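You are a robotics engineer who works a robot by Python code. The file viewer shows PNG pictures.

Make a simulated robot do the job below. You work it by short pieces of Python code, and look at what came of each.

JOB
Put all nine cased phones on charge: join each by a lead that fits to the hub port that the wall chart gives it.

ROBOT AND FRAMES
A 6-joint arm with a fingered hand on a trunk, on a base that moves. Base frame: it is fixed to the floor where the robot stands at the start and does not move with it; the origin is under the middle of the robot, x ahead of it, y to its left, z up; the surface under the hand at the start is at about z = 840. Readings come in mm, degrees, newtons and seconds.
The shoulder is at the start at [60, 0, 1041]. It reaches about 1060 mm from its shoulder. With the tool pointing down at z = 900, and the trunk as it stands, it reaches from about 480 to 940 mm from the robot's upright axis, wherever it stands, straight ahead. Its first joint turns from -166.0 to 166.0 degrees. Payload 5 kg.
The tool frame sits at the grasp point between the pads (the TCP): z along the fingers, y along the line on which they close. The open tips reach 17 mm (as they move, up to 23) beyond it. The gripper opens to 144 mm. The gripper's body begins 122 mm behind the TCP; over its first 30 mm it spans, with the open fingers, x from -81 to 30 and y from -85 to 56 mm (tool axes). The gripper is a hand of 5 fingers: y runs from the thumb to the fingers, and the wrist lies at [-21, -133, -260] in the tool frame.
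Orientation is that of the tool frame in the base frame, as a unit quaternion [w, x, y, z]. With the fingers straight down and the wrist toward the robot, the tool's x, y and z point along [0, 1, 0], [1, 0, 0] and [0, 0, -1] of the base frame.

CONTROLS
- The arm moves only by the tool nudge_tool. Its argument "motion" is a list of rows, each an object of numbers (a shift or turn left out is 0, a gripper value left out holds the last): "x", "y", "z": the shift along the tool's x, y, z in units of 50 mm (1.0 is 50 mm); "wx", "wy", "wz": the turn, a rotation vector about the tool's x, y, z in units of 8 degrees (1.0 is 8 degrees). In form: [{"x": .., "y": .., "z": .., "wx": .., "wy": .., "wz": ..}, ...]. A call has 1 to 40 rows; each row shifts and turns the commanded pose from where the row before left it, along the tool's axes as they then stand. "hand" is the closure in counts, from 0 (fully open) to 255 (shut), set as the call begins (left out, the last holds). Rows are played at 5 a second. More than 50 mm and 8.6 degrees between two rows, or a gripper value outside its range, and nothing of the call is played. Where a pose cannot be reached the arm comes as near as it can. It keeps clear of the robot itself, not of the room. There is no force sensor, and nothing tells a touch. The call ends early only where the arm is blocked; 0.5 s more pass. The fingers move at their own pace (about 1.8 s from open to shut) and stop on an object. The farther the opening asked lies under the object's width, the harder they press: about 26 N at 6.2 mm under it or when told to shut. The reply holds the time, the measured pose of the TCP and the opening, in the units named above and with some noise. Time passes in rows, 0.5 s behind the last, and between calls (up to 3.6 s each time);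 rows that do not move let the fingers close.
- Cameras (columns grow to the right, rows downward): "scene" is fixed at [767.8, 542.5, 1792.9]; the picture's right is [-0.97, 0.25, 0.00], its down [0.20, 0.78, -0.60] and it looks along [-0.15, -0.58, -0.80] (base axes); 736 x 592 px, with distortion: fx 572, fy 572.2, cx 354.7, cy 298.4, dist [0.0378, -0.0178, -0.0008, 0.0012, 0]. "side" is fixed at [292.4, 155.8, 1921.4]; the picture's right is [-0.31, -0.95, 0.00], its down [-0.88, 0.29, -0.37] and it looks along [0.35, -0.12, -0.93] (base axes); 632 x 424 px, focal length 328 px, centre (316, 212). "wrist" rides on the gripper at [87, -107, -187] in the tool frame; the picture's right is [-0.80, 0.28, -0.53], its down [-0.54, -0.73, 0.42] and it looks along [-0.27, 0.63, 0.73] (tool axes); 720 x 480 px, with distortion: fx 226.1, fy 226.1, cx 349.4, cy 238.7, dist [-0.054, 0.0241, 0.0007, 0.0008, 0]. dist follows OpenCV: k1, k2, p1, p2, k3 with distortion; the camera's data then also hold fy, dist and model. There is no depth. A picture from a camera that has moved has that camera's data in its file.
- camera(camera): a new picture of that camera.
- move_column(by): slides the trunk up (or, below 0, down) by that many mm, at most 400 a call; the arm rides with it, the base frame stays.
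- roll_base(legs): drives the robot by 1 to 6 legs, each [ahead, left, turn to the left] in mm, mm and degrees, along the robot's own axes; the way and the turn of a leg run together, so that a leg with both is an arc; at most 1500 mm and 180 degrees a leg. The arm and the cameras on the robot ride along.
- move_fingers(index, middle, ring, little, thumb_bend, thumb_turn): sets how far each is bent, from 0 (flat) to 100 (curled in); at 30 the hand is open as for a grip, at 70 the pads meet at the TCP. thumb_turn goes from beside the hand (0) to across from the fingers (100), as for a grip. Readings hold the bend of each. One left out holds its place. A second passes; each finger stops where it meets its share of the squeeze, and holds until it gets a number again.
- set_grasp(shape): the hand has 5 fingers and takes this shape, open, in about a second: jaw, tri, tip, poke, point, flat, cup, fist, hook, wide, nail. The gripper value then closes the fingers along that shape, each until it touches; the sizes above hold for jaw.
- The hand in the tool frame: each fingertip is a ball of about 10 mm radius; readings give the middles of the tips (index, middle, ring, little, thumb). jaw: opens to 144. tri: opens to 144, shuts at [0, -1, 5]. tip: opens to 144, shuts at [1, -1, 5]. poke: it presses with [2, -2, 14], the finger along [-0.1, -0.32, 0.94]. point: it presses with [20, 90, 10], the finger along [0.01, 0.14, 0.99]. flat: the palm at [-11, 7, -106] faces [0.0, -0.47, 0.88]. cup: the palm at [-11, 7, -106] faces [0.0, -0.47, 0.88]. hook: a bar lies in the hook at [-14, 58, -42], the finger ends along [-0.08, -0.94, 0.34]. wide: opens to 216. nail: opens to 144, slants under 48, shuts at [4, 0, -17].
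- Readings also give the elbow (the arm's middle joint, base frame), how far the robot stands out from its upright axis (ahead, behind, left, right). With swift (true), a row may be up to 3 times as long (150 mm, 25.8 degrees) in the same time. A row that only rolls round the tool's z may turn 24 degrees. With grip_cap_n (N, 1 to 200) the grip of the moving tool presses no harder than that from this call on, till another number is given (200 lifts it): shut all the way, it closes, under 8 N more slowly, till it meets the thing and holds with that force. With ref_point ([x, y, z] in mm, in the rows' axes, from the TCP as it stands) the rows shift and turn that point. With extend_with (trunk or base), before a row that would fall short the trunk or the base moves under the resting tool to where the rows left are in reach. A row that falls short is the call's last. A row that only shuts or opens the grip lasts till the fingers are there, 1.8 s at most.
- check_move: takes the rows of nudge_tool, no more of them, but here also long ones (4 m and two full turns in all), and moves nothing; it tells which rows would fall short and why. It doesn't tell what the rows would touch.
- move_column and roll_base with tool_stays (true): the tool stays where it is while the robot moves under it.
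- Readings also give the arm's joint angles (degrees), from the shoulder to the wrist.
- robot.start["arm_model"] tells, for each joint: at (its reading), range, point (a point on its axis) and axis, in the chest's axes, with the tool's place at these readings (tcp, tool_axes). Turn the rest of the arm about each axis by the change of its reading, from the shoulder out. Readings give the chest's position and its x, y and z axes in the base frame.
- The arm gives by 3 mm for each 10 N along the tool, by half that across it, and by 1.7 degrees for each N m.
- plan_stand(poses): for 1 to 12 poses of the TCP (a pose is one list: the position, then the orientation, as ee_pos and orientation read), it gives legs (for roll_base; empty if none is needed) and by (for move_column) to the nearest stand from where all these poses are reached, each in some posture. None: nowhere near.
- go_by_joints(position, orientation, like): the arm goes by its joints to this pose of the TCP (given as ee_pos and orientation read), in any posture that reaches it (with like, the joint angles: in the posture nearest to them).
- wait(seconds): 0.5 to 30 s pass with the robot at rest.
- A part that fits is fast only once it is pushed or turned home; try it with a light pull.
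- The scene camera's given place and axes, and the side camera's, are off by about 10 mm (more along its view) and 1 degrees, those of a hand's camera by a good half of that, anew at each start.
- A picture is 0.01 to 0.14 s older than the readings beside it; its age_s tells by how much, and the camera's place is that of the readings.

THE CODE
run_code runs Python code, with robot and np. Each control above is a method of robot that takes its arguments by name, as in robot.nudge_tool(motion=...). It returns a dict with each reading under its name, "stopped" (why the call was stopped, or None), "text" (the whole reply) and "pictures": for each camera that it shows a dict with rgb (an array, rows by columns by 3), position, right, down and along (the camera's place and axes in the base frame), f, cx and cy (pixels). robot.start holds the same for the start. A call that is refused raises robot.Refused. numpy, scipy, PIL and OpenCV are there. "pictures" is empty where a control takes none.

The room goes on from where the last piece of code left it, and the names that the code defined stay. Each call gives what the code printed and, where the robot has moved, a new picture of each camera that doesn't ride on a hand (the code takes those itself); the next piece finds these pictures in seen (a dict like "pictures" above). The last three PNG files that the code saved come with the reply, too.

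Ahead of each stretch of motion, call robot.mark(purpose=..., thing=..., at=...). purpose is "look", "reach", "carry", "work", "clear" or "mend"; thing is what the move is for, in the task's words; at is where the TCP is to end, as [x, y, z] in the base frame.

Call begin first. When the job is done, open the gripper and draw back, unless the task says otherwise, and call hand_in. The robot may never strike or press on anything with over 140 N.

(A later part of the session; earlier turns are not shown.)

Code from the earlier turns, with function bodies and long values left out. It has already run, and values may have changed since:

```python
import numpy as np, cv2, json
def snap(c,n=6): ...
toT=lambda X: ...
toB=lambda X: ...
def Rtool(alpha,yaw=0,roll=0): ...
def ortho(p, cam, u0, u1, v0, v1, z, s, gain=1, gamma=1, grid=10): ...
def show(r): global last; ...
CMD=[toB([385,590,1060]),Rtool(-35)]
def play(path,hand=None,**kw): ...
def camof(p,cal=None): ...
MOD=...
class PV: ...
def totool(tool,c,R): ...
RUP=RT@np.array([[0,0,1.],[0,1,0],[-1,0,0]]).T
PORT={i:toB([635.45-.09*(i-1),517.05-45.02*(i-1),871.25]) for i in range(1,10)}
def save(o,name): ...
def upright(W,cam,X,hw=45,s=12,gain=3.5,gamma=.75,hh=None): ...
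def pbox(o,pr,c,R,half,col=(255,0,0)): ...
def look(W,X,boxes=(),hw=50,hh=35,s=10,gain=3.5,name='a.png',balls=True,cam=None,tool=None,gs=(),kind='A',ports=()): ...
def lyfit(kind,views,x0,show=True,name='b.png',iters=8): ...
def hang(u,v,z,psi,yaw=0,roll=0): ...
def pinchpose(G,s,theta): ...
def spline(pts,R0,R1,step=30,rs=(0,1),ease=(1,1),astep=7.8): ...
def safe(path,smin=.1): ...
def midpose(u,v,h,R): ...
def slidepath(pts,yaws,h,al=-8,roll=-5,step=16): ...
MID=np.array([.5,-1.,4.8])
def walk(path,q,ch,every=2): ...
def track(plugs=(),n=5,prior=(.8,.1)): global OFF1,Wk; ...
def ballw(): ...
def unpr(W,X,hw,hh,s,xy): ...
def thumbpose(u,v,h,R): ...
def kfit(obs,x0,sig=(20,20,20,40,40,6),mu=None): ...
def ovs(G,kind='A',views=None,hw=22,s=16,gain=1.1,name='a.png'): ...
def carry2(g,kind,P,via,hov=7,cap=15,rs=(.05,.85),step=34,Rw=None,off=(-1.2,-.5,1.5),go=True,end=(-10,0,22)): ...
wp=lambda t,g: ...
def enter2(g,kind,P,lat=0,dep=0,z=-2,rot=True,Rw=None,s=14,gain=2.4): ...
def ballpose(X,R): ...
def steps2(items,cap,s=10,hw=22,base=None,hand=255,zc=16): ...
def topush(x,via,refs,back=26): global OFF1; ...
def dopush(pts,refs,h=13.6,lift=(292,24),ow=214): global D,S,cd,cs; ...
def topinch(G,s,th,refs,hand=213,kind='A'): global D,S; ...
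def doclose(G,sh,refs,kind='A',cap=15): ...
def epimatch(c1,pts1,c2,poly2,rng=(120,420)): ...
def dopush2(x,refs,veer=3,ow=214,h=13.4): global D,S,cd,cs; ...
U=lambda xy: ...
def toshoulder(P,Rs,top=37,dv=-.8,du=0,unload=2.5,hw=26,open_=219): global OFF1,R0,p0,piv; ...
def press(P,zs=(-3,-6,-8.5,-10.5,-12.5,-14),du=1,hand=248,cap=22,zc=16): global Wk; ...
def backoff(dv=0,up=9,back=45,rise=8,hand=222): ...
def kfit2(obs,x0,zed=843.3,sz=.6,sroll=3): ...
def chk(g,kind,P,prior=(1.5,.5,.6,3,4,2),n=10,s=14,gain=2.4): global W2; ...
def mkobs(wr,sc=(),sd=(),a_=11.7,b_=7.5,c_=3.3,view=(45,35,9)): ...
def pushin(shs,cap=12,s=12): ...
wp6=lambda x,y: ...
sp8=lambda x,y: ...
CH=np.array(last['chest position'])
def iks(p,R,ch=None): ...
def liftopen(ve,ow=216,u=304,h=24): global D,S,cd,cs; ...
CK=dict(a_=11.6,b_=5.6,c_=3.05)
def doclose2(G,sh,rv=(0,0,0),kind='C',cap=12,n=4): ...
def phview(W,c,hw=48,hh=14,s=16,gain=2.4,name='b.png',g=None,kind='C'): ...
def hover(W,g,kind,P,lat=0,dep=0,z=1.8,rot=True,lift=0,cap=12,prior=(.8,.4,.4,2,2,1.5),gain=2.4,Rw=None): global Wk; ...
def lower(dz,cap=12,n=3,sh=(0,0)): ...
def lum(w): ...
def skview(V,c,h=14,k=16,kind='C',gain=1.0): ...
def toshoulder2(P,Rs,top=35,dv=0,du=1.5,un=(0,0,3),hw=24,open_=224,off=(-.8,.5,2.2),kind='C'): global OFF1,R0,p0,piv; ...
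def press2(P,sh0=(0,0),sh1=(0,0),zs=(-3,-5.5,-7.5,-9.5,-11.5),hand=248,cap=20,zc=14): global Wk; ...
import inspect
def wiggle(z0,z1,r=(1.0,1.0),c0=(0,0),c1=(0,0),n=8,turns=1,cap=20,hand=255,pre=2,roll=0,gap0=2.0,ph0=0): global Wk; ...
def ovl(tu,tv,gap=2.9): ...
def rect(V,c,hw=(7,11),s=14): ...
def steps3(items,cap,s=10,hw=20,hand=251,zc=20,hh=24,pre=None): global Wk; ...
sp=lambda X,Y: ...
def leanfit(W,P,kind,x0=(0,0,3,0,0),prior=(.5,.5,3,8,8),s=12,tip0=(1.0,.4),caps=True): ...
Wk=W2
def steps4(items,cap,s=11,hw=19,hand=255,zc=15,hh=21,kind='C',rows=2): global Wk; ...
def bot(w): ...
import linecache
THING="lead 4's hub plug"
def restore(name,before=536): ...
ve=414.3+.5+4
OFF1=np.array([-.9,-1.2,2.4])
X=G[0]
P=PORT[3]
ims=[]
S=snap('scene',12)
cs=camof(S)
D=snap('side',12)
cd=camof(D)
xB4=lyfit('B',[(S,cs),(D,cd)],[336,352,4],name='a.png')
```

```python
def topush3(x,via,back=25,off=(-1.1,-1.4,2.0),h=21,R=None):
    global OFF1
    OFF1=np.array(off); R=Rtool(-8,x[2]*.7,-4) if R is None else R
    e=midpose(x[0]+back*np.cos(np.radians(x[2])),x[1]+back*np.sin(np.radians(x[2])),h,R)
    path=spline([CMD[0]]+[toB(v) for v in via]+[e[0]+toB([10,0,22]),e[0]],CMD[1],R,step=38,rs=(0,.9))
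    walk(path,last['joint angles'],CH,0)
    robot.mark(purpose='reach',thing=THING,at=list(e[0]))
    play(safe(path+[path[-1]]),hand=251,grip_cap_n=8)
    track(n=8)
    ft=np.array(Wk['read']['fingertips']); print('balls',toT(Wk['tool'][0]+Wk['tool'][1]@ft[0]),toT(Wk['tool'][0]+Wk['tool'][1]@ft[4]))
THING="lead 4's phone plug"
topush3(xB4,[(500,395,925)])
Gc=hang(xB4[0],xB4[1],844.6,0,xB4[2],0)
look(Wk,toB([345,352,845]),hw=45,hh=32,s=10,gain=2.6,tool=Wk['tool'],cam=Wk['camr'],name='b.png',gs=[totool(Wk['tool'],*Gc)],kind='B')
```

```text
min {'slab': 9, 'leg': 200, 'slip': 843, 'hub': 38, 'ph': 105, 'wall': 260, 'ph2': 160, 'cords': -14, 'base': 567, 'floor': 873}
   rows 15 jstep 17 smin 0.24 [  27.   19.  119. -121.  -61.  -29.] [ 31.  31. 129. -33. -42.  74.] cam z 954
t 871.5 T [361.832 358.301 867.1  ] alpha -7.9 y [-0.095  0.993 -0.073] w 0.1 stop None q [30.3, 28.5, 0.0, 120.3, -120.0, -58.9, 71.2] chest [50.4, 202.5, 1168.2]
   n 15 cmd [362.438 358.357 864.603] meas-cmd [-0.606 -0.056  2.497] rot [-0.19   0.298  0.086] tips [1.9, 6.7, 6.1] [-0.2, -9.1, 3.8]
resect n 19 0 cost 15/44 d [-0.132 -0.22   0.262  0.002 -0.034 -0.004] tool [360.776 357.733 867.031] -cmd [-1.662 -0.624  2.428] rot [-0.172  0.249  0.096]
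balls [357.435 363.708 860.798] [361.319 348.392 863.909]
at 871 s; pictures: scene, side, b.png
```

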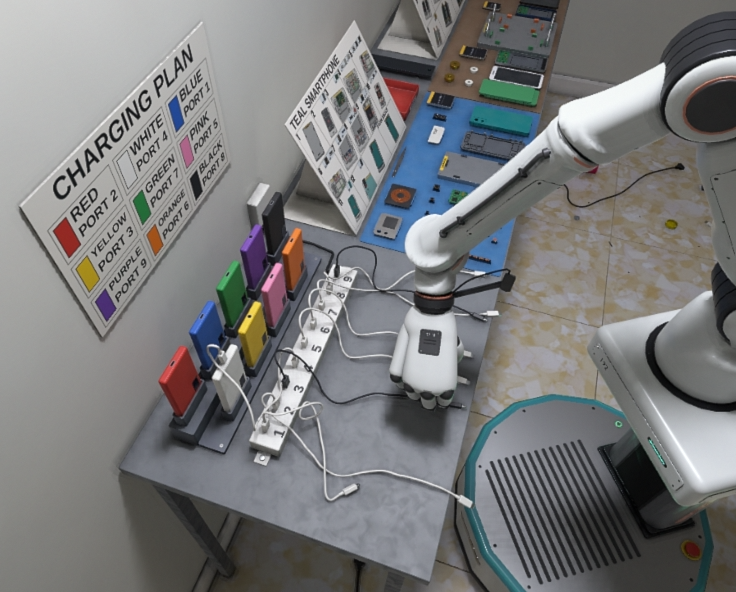

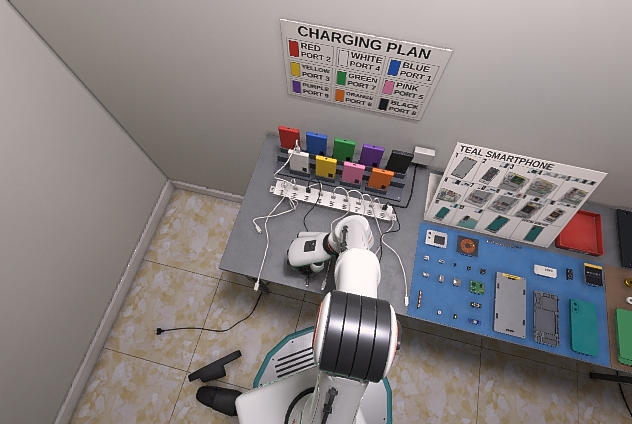

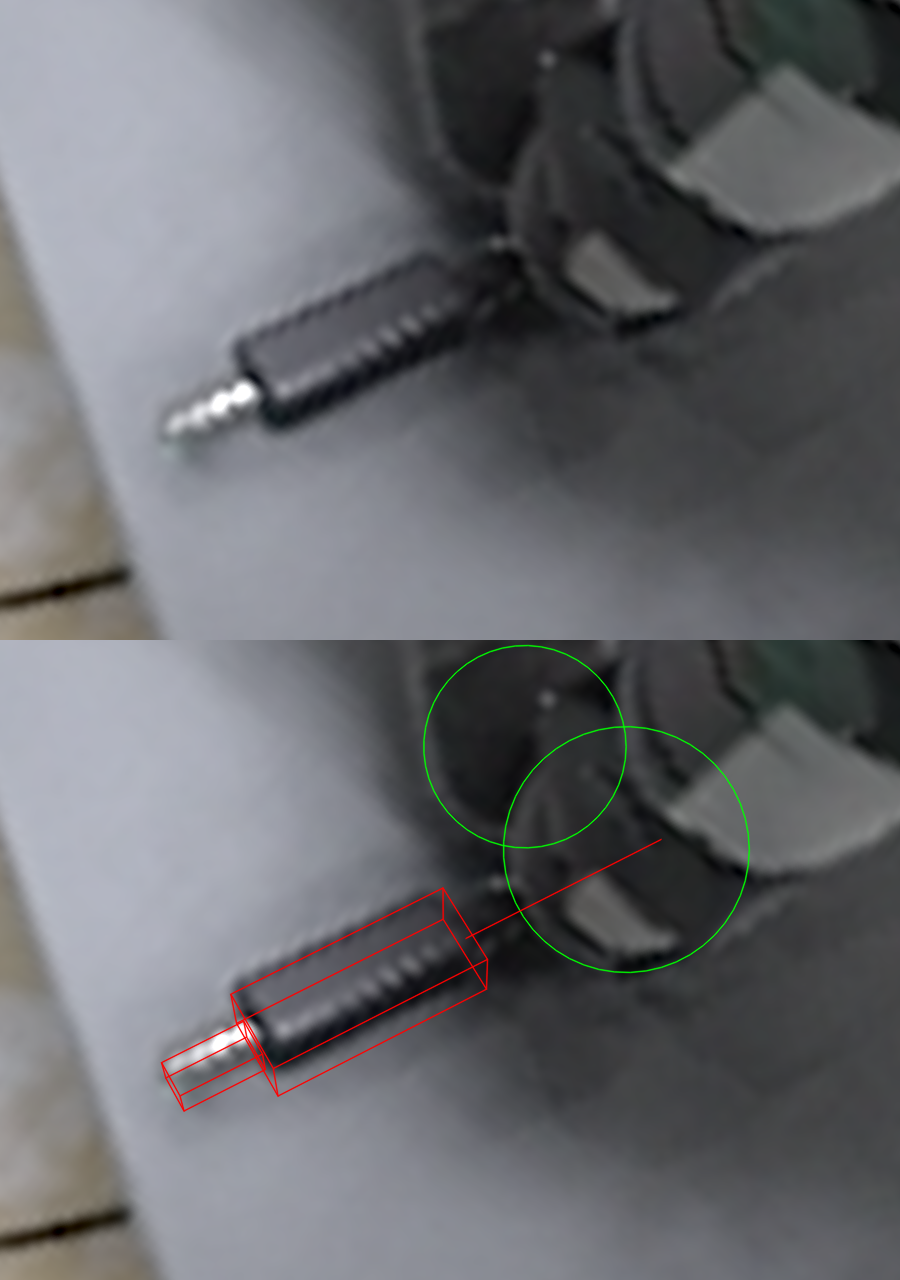

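```python
def dopush3(x,h=13.0,veer=0,back=24,uend=294.5,ow=220,kind='C',slope=.6):
    global X,ve
    ya=x[2]*.7; t=np.tan(np.radians(x[2])); u0=x[0]+back; v0=x[1]+back*t
    vv=lambda u:(x[1]+(u-x[0])*t if u>x[0] else x[1]+(u-x[0])*t*slope)+veer*min(1,max(0,(x[0]+10-u)/(x[0]+10-305)))
    us=[u for u in np.arange(u0-10,311,-12)]
    pts=[(u0,16.5),(u0,h)]+[(u,h) for u in us]+[(307,h-.2),(301.5,h-1.0),(297.5,h-2.2),(uend,h-3.6)]
    path=[midpose(u,vv(u),hh,Rtool(-8,ya,-4)) for u,hh in pts]
    robot.mark(purpose='work',thing=THING,at=list(path[-1][0]))
    play(safe(path),hand=251,grip_cap_n=8)
    ve=vv(290); liftopen(ve,ow=ow)
    X=toB([290,ve,835]); G=hang(289,ve,837,15,x[2]*.7,0); ovs(G,kind)
    look(Wk,X,hw=45,hh=35,s=9,gain=2.4,gs=[totool(Wk['tool'],*G)],tool=Wk['tool'],cam=Wk['camr'],name='b.png',kind=kind)
dopush3([335.5,353.4,7.6],h=13.0,kind='B',ow=222)
```

```text
rows 10 jstep 2 smin 0.36 [  30.   24.  120. -119.  -58.   62.] [  31.   30.  132. -117.  -53.   70.] cam z 1057
t 874.0 T [298.615 350.171 855.3  ] alpha -7.9 y [-0.095  0.993 -0.073] w 0.1 stop None q [31.0, 23.9, 0.0, 131.6, -117.6, -53.6, 62.6] chest [50.2, 202.6, 1168.1]
   n 10 cmd [297.198 352.168 852.574] meas-cmd [ 1.417 -1.998  2.726] rot [-0.19   0.298  0.111] tips [1.9, 6.7, 6.1] [-1.0, -8.0, 4.3]
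   rows 3 jstep 6 smin 0.39 [  32.   25.  126. -117.  -64.   67.] [  34.   28.  130. -116.  -57.   73.] cam z 1066
t 875.2 T [307.549 350.351 869.1  ] alpha -16.1 y [-0.003  1.     0.001] w 16.2 stop None q [34.5, 27.8, 0.0, 125.6, -115.9, -64.0, 73.6] chest [50.2, 202.5, 1168.2]
   n 3 cmd [307.466 351.382 867.048] meas-cmd [ 0.083 -1.031  2.052] rot [0.07  0.078 0.145] tips [1.6, 17.6, 5.4] [-0.1, -19.3, 3.9]
resect n 17 0 cost 9/40 d [-0.145  0.121 -0.112 -0.072 -0.04   0.049] tool [307.735 349.189 870.086] -cmd [ 0.269 -2.193  3.037] rot [-0.059  0.07   0.101]
at 875 s; pictures: scene, side, a.png, b.png
```

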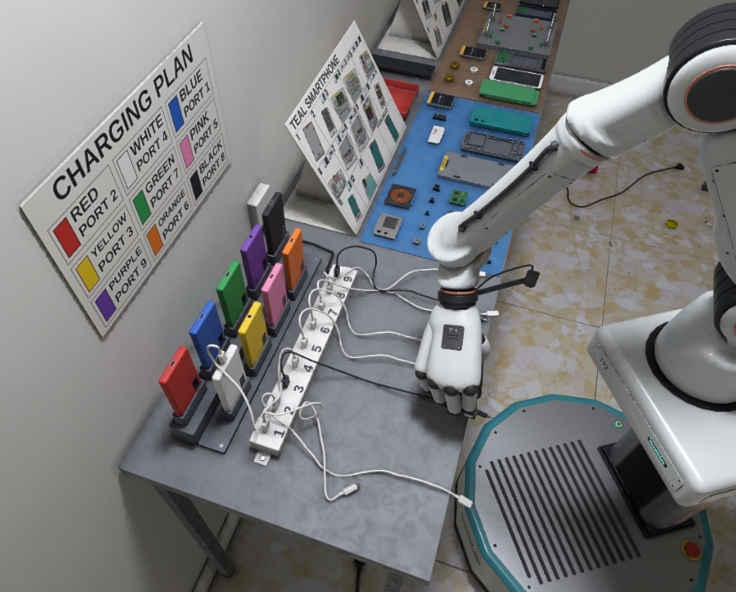

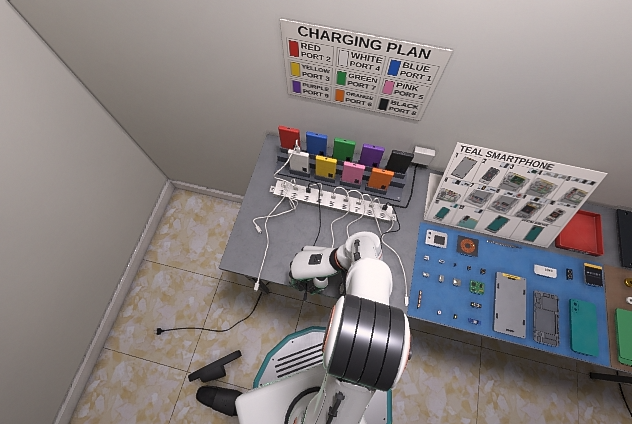

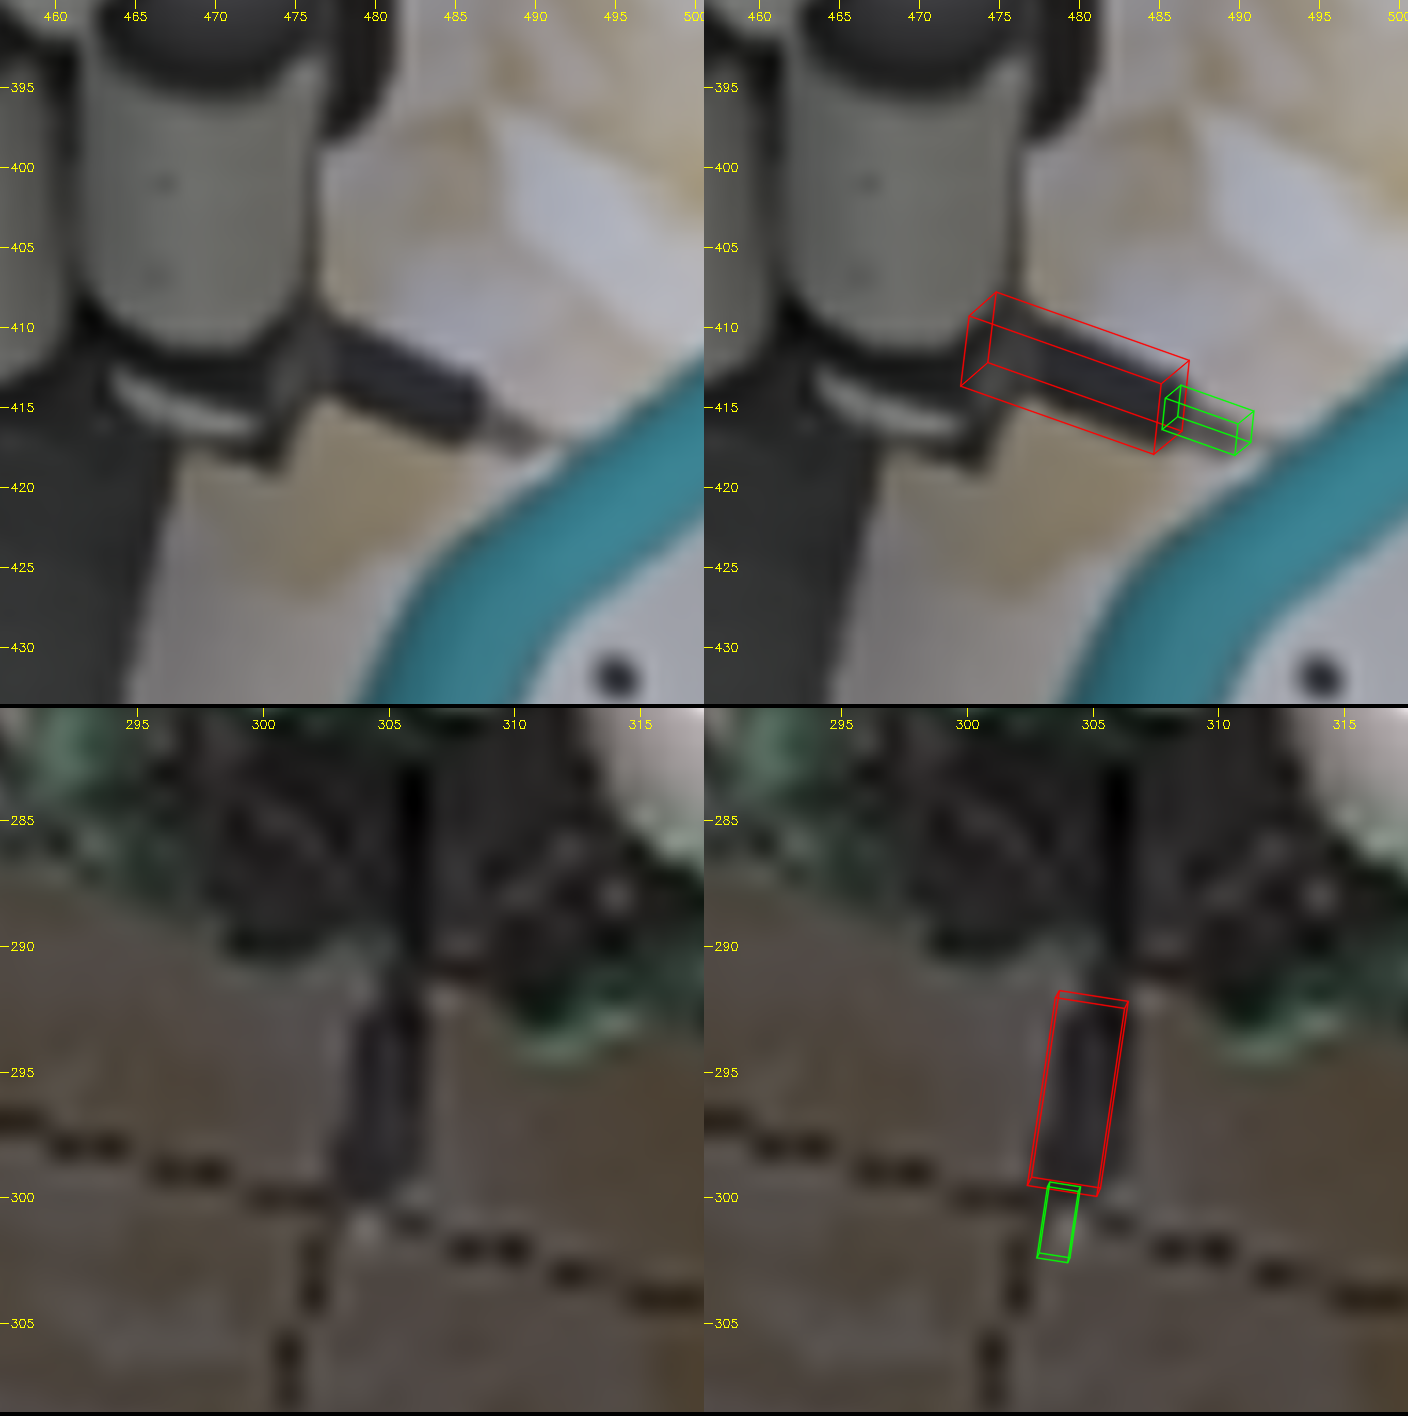

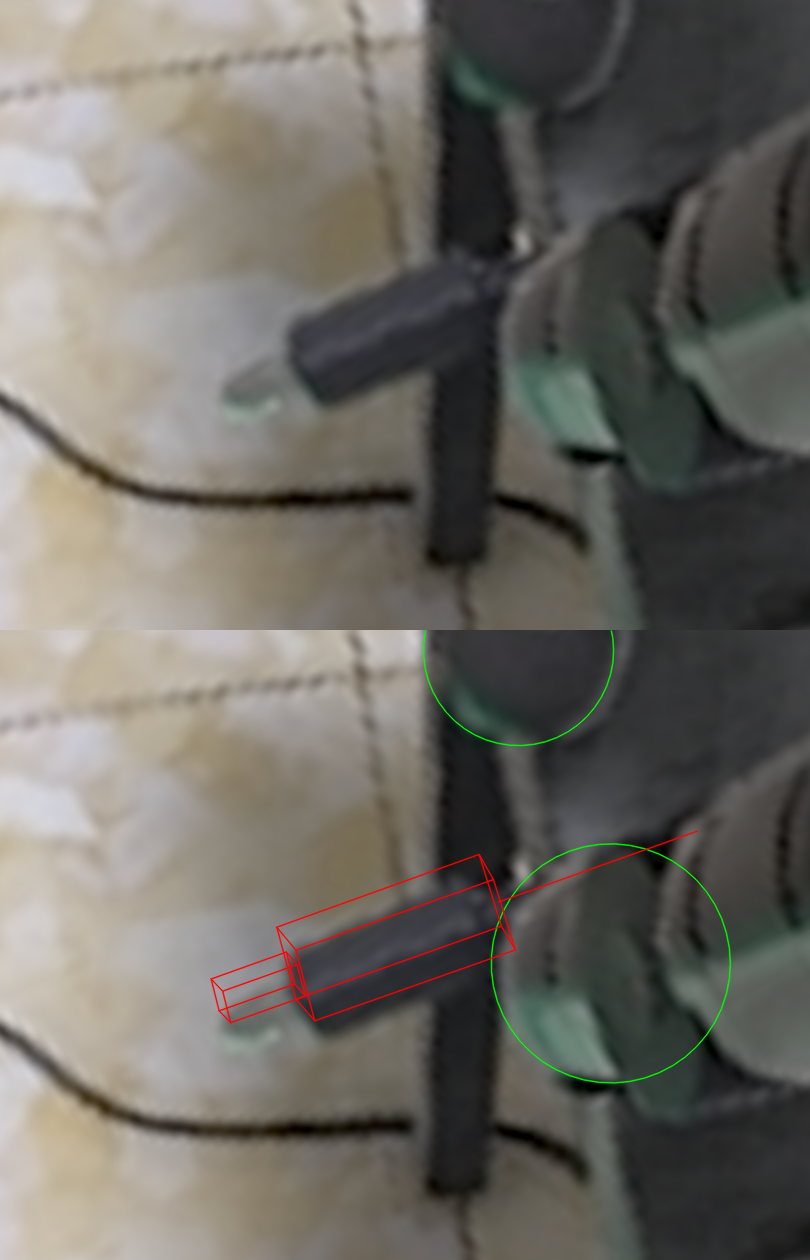

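```python
def axobs(wr,sc=(),sd=(),view=(45,35,9)):
    return [(Wk['camr'],np.ravel(unpr(Wk,X,*view,xy)),(a,0,0)) for a,xy in wr]+[(cs,np.array(xy),(a,0,0)) for a,xy in sc]+[(cd,np.array(xy),(a,0,0)) for a,xy in sd]
obs=axobs([(-20.3,(228,408)),(-11.3,(303,366)),(11.3,(474,293))],[(-11.3,(485.8,415.3)),(-20.3,(490.0,417.2)),(4,(477.8,411.9))],[(-11.3,(304.2,299.9)),(11.3,(305.2,292.6))])
x=kfit2(obs,[289,350,836,18,5,0],zed=843.3,sz=1.0); x[5]=-15; G=hang(*x); ovs(G,'B',hw=15,s=22)
look(Wk,X,hw=45,hh=35,s=9,gain=2.4,gs=[totool(Wk['tool'],*G)],tool=Wk['tool'],cam=Wk['camr'],name='b.png',kind='B')
```

```text
kfit [287.8 348.3 834.3  23.    6.6   0. ] res [ 0.3 -0.4 -0.7  0.3  0.4  0.1 -0.3 -0.1 -0.3 -0.2  0.6  0.3  0.1 -0.1 -0.1  0.4] [ 0. -0.]
at 875 s; pictures: a.png, b.png
```

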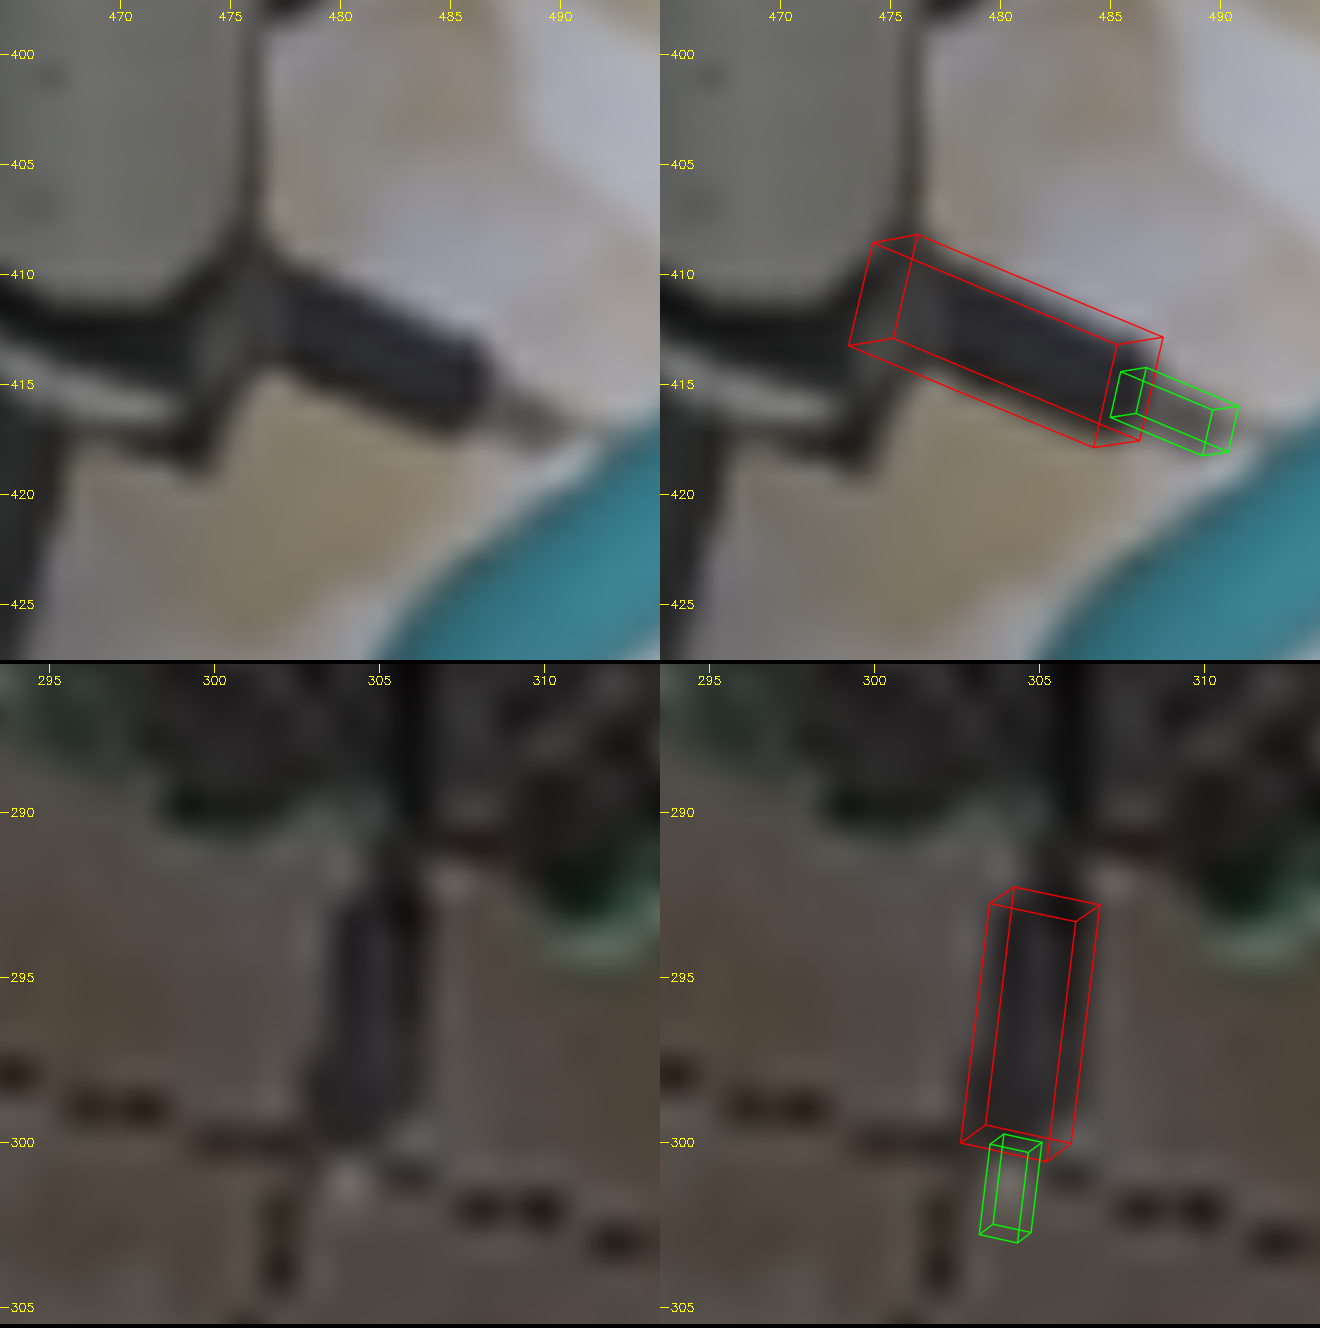

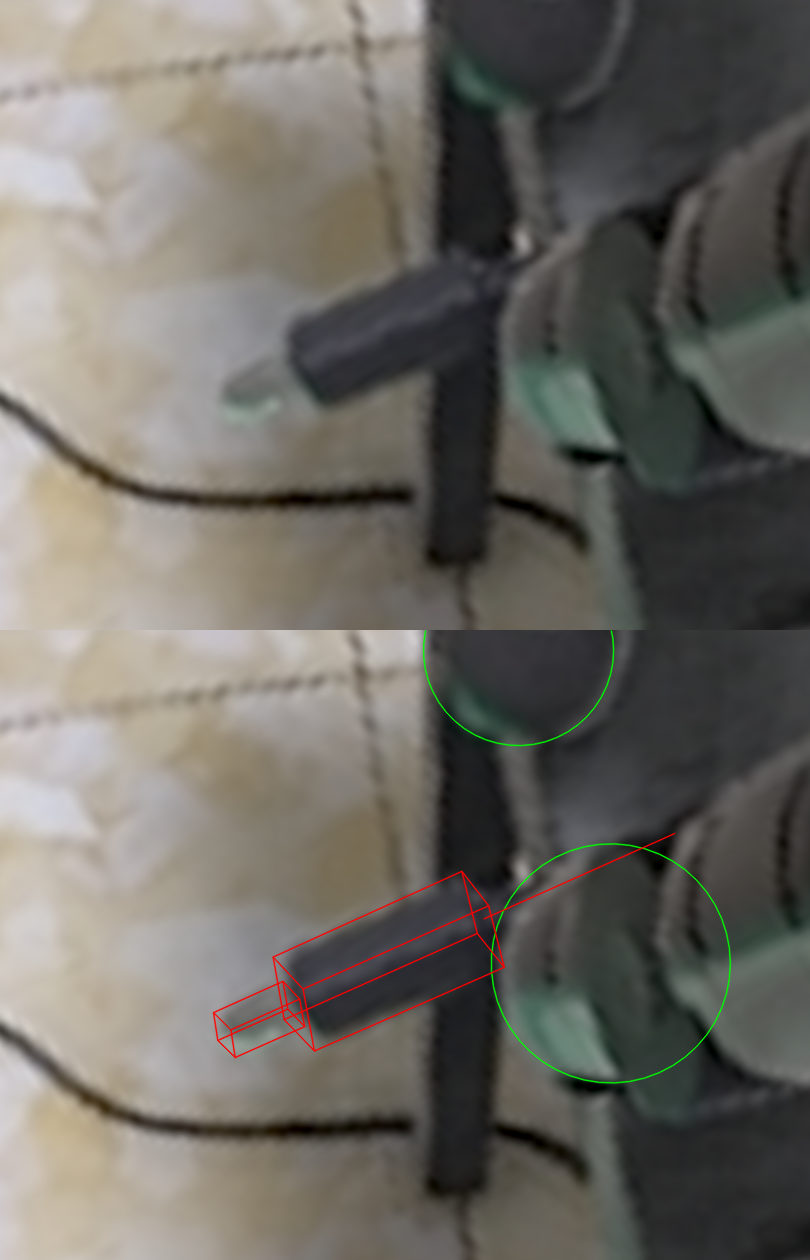

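```python
MOD['B']=np.array([11.3,4.0,3.4,1.,9.0,1.9,1.9,1.85,2.1,7.])
x[5]=-1; G=hang(*x)
OFF1=np.array([-.8,-1.6,2.5])
p,R=pinchpose(G,14.0,49); path=spline([CMD[0],p-R[:,2]*9,p],CMD[1],R,step=9,rs=(0,.7)); walk(path,last['joint angles'],CH,0)
```

```text
min {'slab': 0, 'leg': 195, 'slip': 794, 'hub': 197, 'ph': 242, 'wall': 383, 'ph2': 289, 'cords': 111, 'base': 527, 'floor': 847}
at 875 s; pictures: none, as the robot has not moved
```

```python
topinch(G,14.0,49,[],hand=223,kind='B'); ovs(G,'B',hw=15,s=22)
```

```text
[292.527 351.459 836.851] [[-0.95 -0.1   0.31]
 [-0.11  0.99 -0.02]
 [-0.31 -0.05 -0.95]]
  min {'slab': 0, 'leg': 195, 'slip': 794, 'hub': 197, 'ph': 242, 'wall': 383, 'ph2': 289, 'cords': 111, 'base': 527, 'floor': 847}
   rows 6 jstep 2 smin 0.41 [  32.   29.  123. -119.  -64.   71.] [  34.   33.  125. -116.  -63.   73.] cam z 1043
t 876.6 T [292.283 349.649 839.   ] alpha -17.7 y [-0.115  0.993 -0.015] w 16.2 stop None q [32.3, 33.1, 0.0, 123.4, -119.1, -63.7, 71.5] chest [50.3, 202.5, 1168.2]
   n 6 cmd [292.527 351.459 836.851] meas-cmd [-0.243 -1.81   2.149] rot [ 0.057 -0.102  0.356] tips [1.6, 17.6, 5.4] [-0.1, -19.3, 3.9]
resect n 17 0 cost 8/40 d [ 0.035 -0.034 -0.072  0.012  0.038  0.01 ] tool [292.853 349.575 839.982] -cmd [ 0.327 -1.884  3.131] rot [-0.041  0.082  0.372]
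ball mid in plug [ 3.2 -0.4  0.2]
at 877 s; pictures: scene, side, b.png, a.png
```

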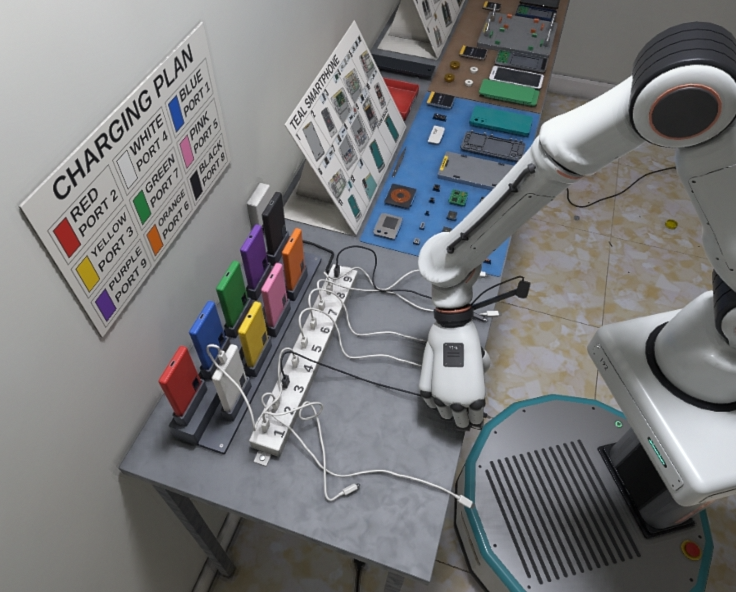

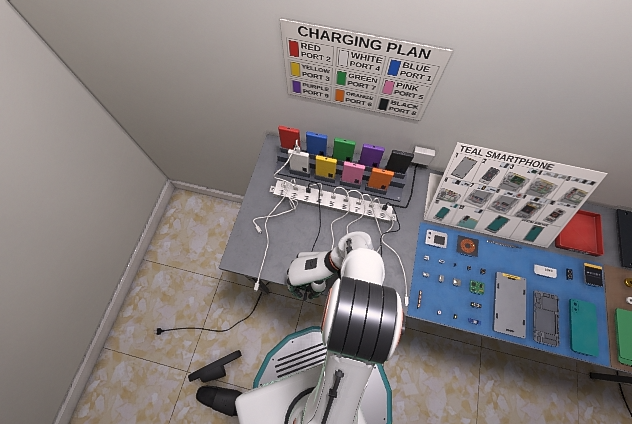

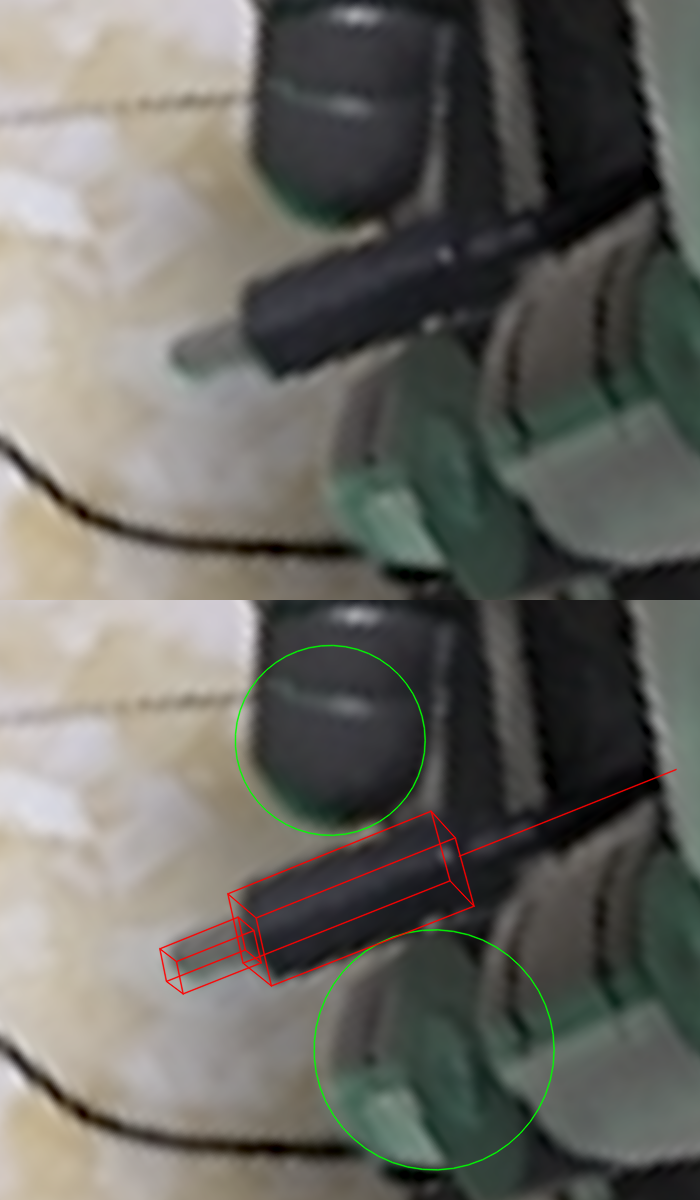

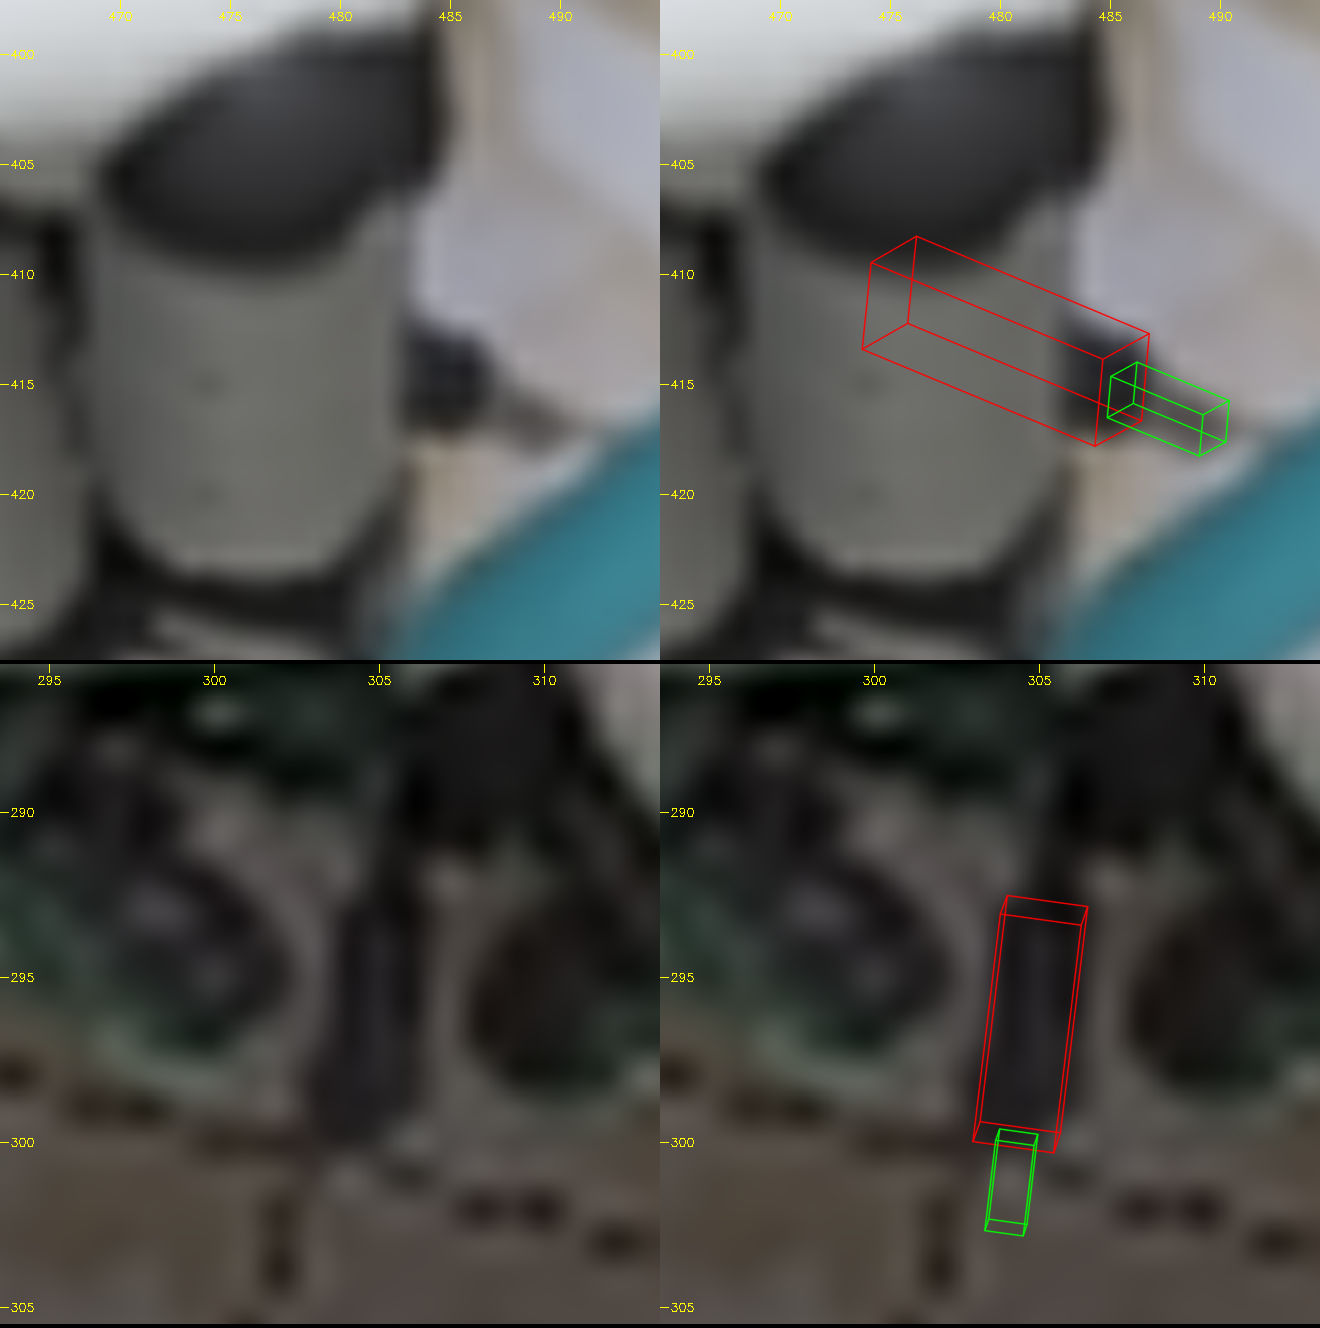

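```python
x[2]+=.7; G=hang(*x)
gA=doclose2(G,[-.4,-.1,1.0],(0,0,0),kind='B'); print(gA[0],last['fingertips'][0],last['fingertips'][4])
S=snap('scene',12); cs=camof(S); D=snap('side',12); cd=camof(D)
Gh=(Wk['tool'][0]+Wk['tool'][1]@gA[0],Wk['tool'][1]@gA[1]); ovs(Gh,'B',hw=15,s=22,gain=1.3,name='c.png')
```

```text
t 877.9 T [292.145 349.679 839.4  ] alpha -17.7 y [-0.115  0.993 -0.015] w 6.9 stop None q [32.3, 33.0, 0.0, 123.5, -119.1, -63.7, 71.5] chest [50.3, 202.5, 1168.2]
   n 4 cmd [292.127 351.359 837.851] meas-cmd [ 0.019 -1.681  1.549] rot [ 0.057 -0.102  0.356] tips [1.8, 10.9, 5.0] [-0.8, -14.1, 3.2]
resect n 17 0 cost 7/40 d [ 0.047 -0.051 -0.03   0.011  0.042  0.002] tool [292.738 349.598 840.37 ] -cmd [ 0.612 -1.762  2.519] rot [-0.038  0.066  0.346]
hfit d [ 0.402 -0.883 -0.266 -0.525 -1.031  5.738] cost 0.70 tip [17.67  -2.501 20.194] balls [ 2.8 11.3  0.8] [  3.6 -13.9   0.1]
theta 47.93896059598628
   centre [288.25  348.398 834.879] tip [270.146 344.246 826.687] axis [89.2 20.5 40.4] wide [-19.5  97.9  -6.4]
[ 2.665 -0.586  6.655] [1.8, 10.9, 5.0] [-0.8, -14.1, 3.2]
at 878 s; pictures: scene, side, a.png, b.png, c.png
```

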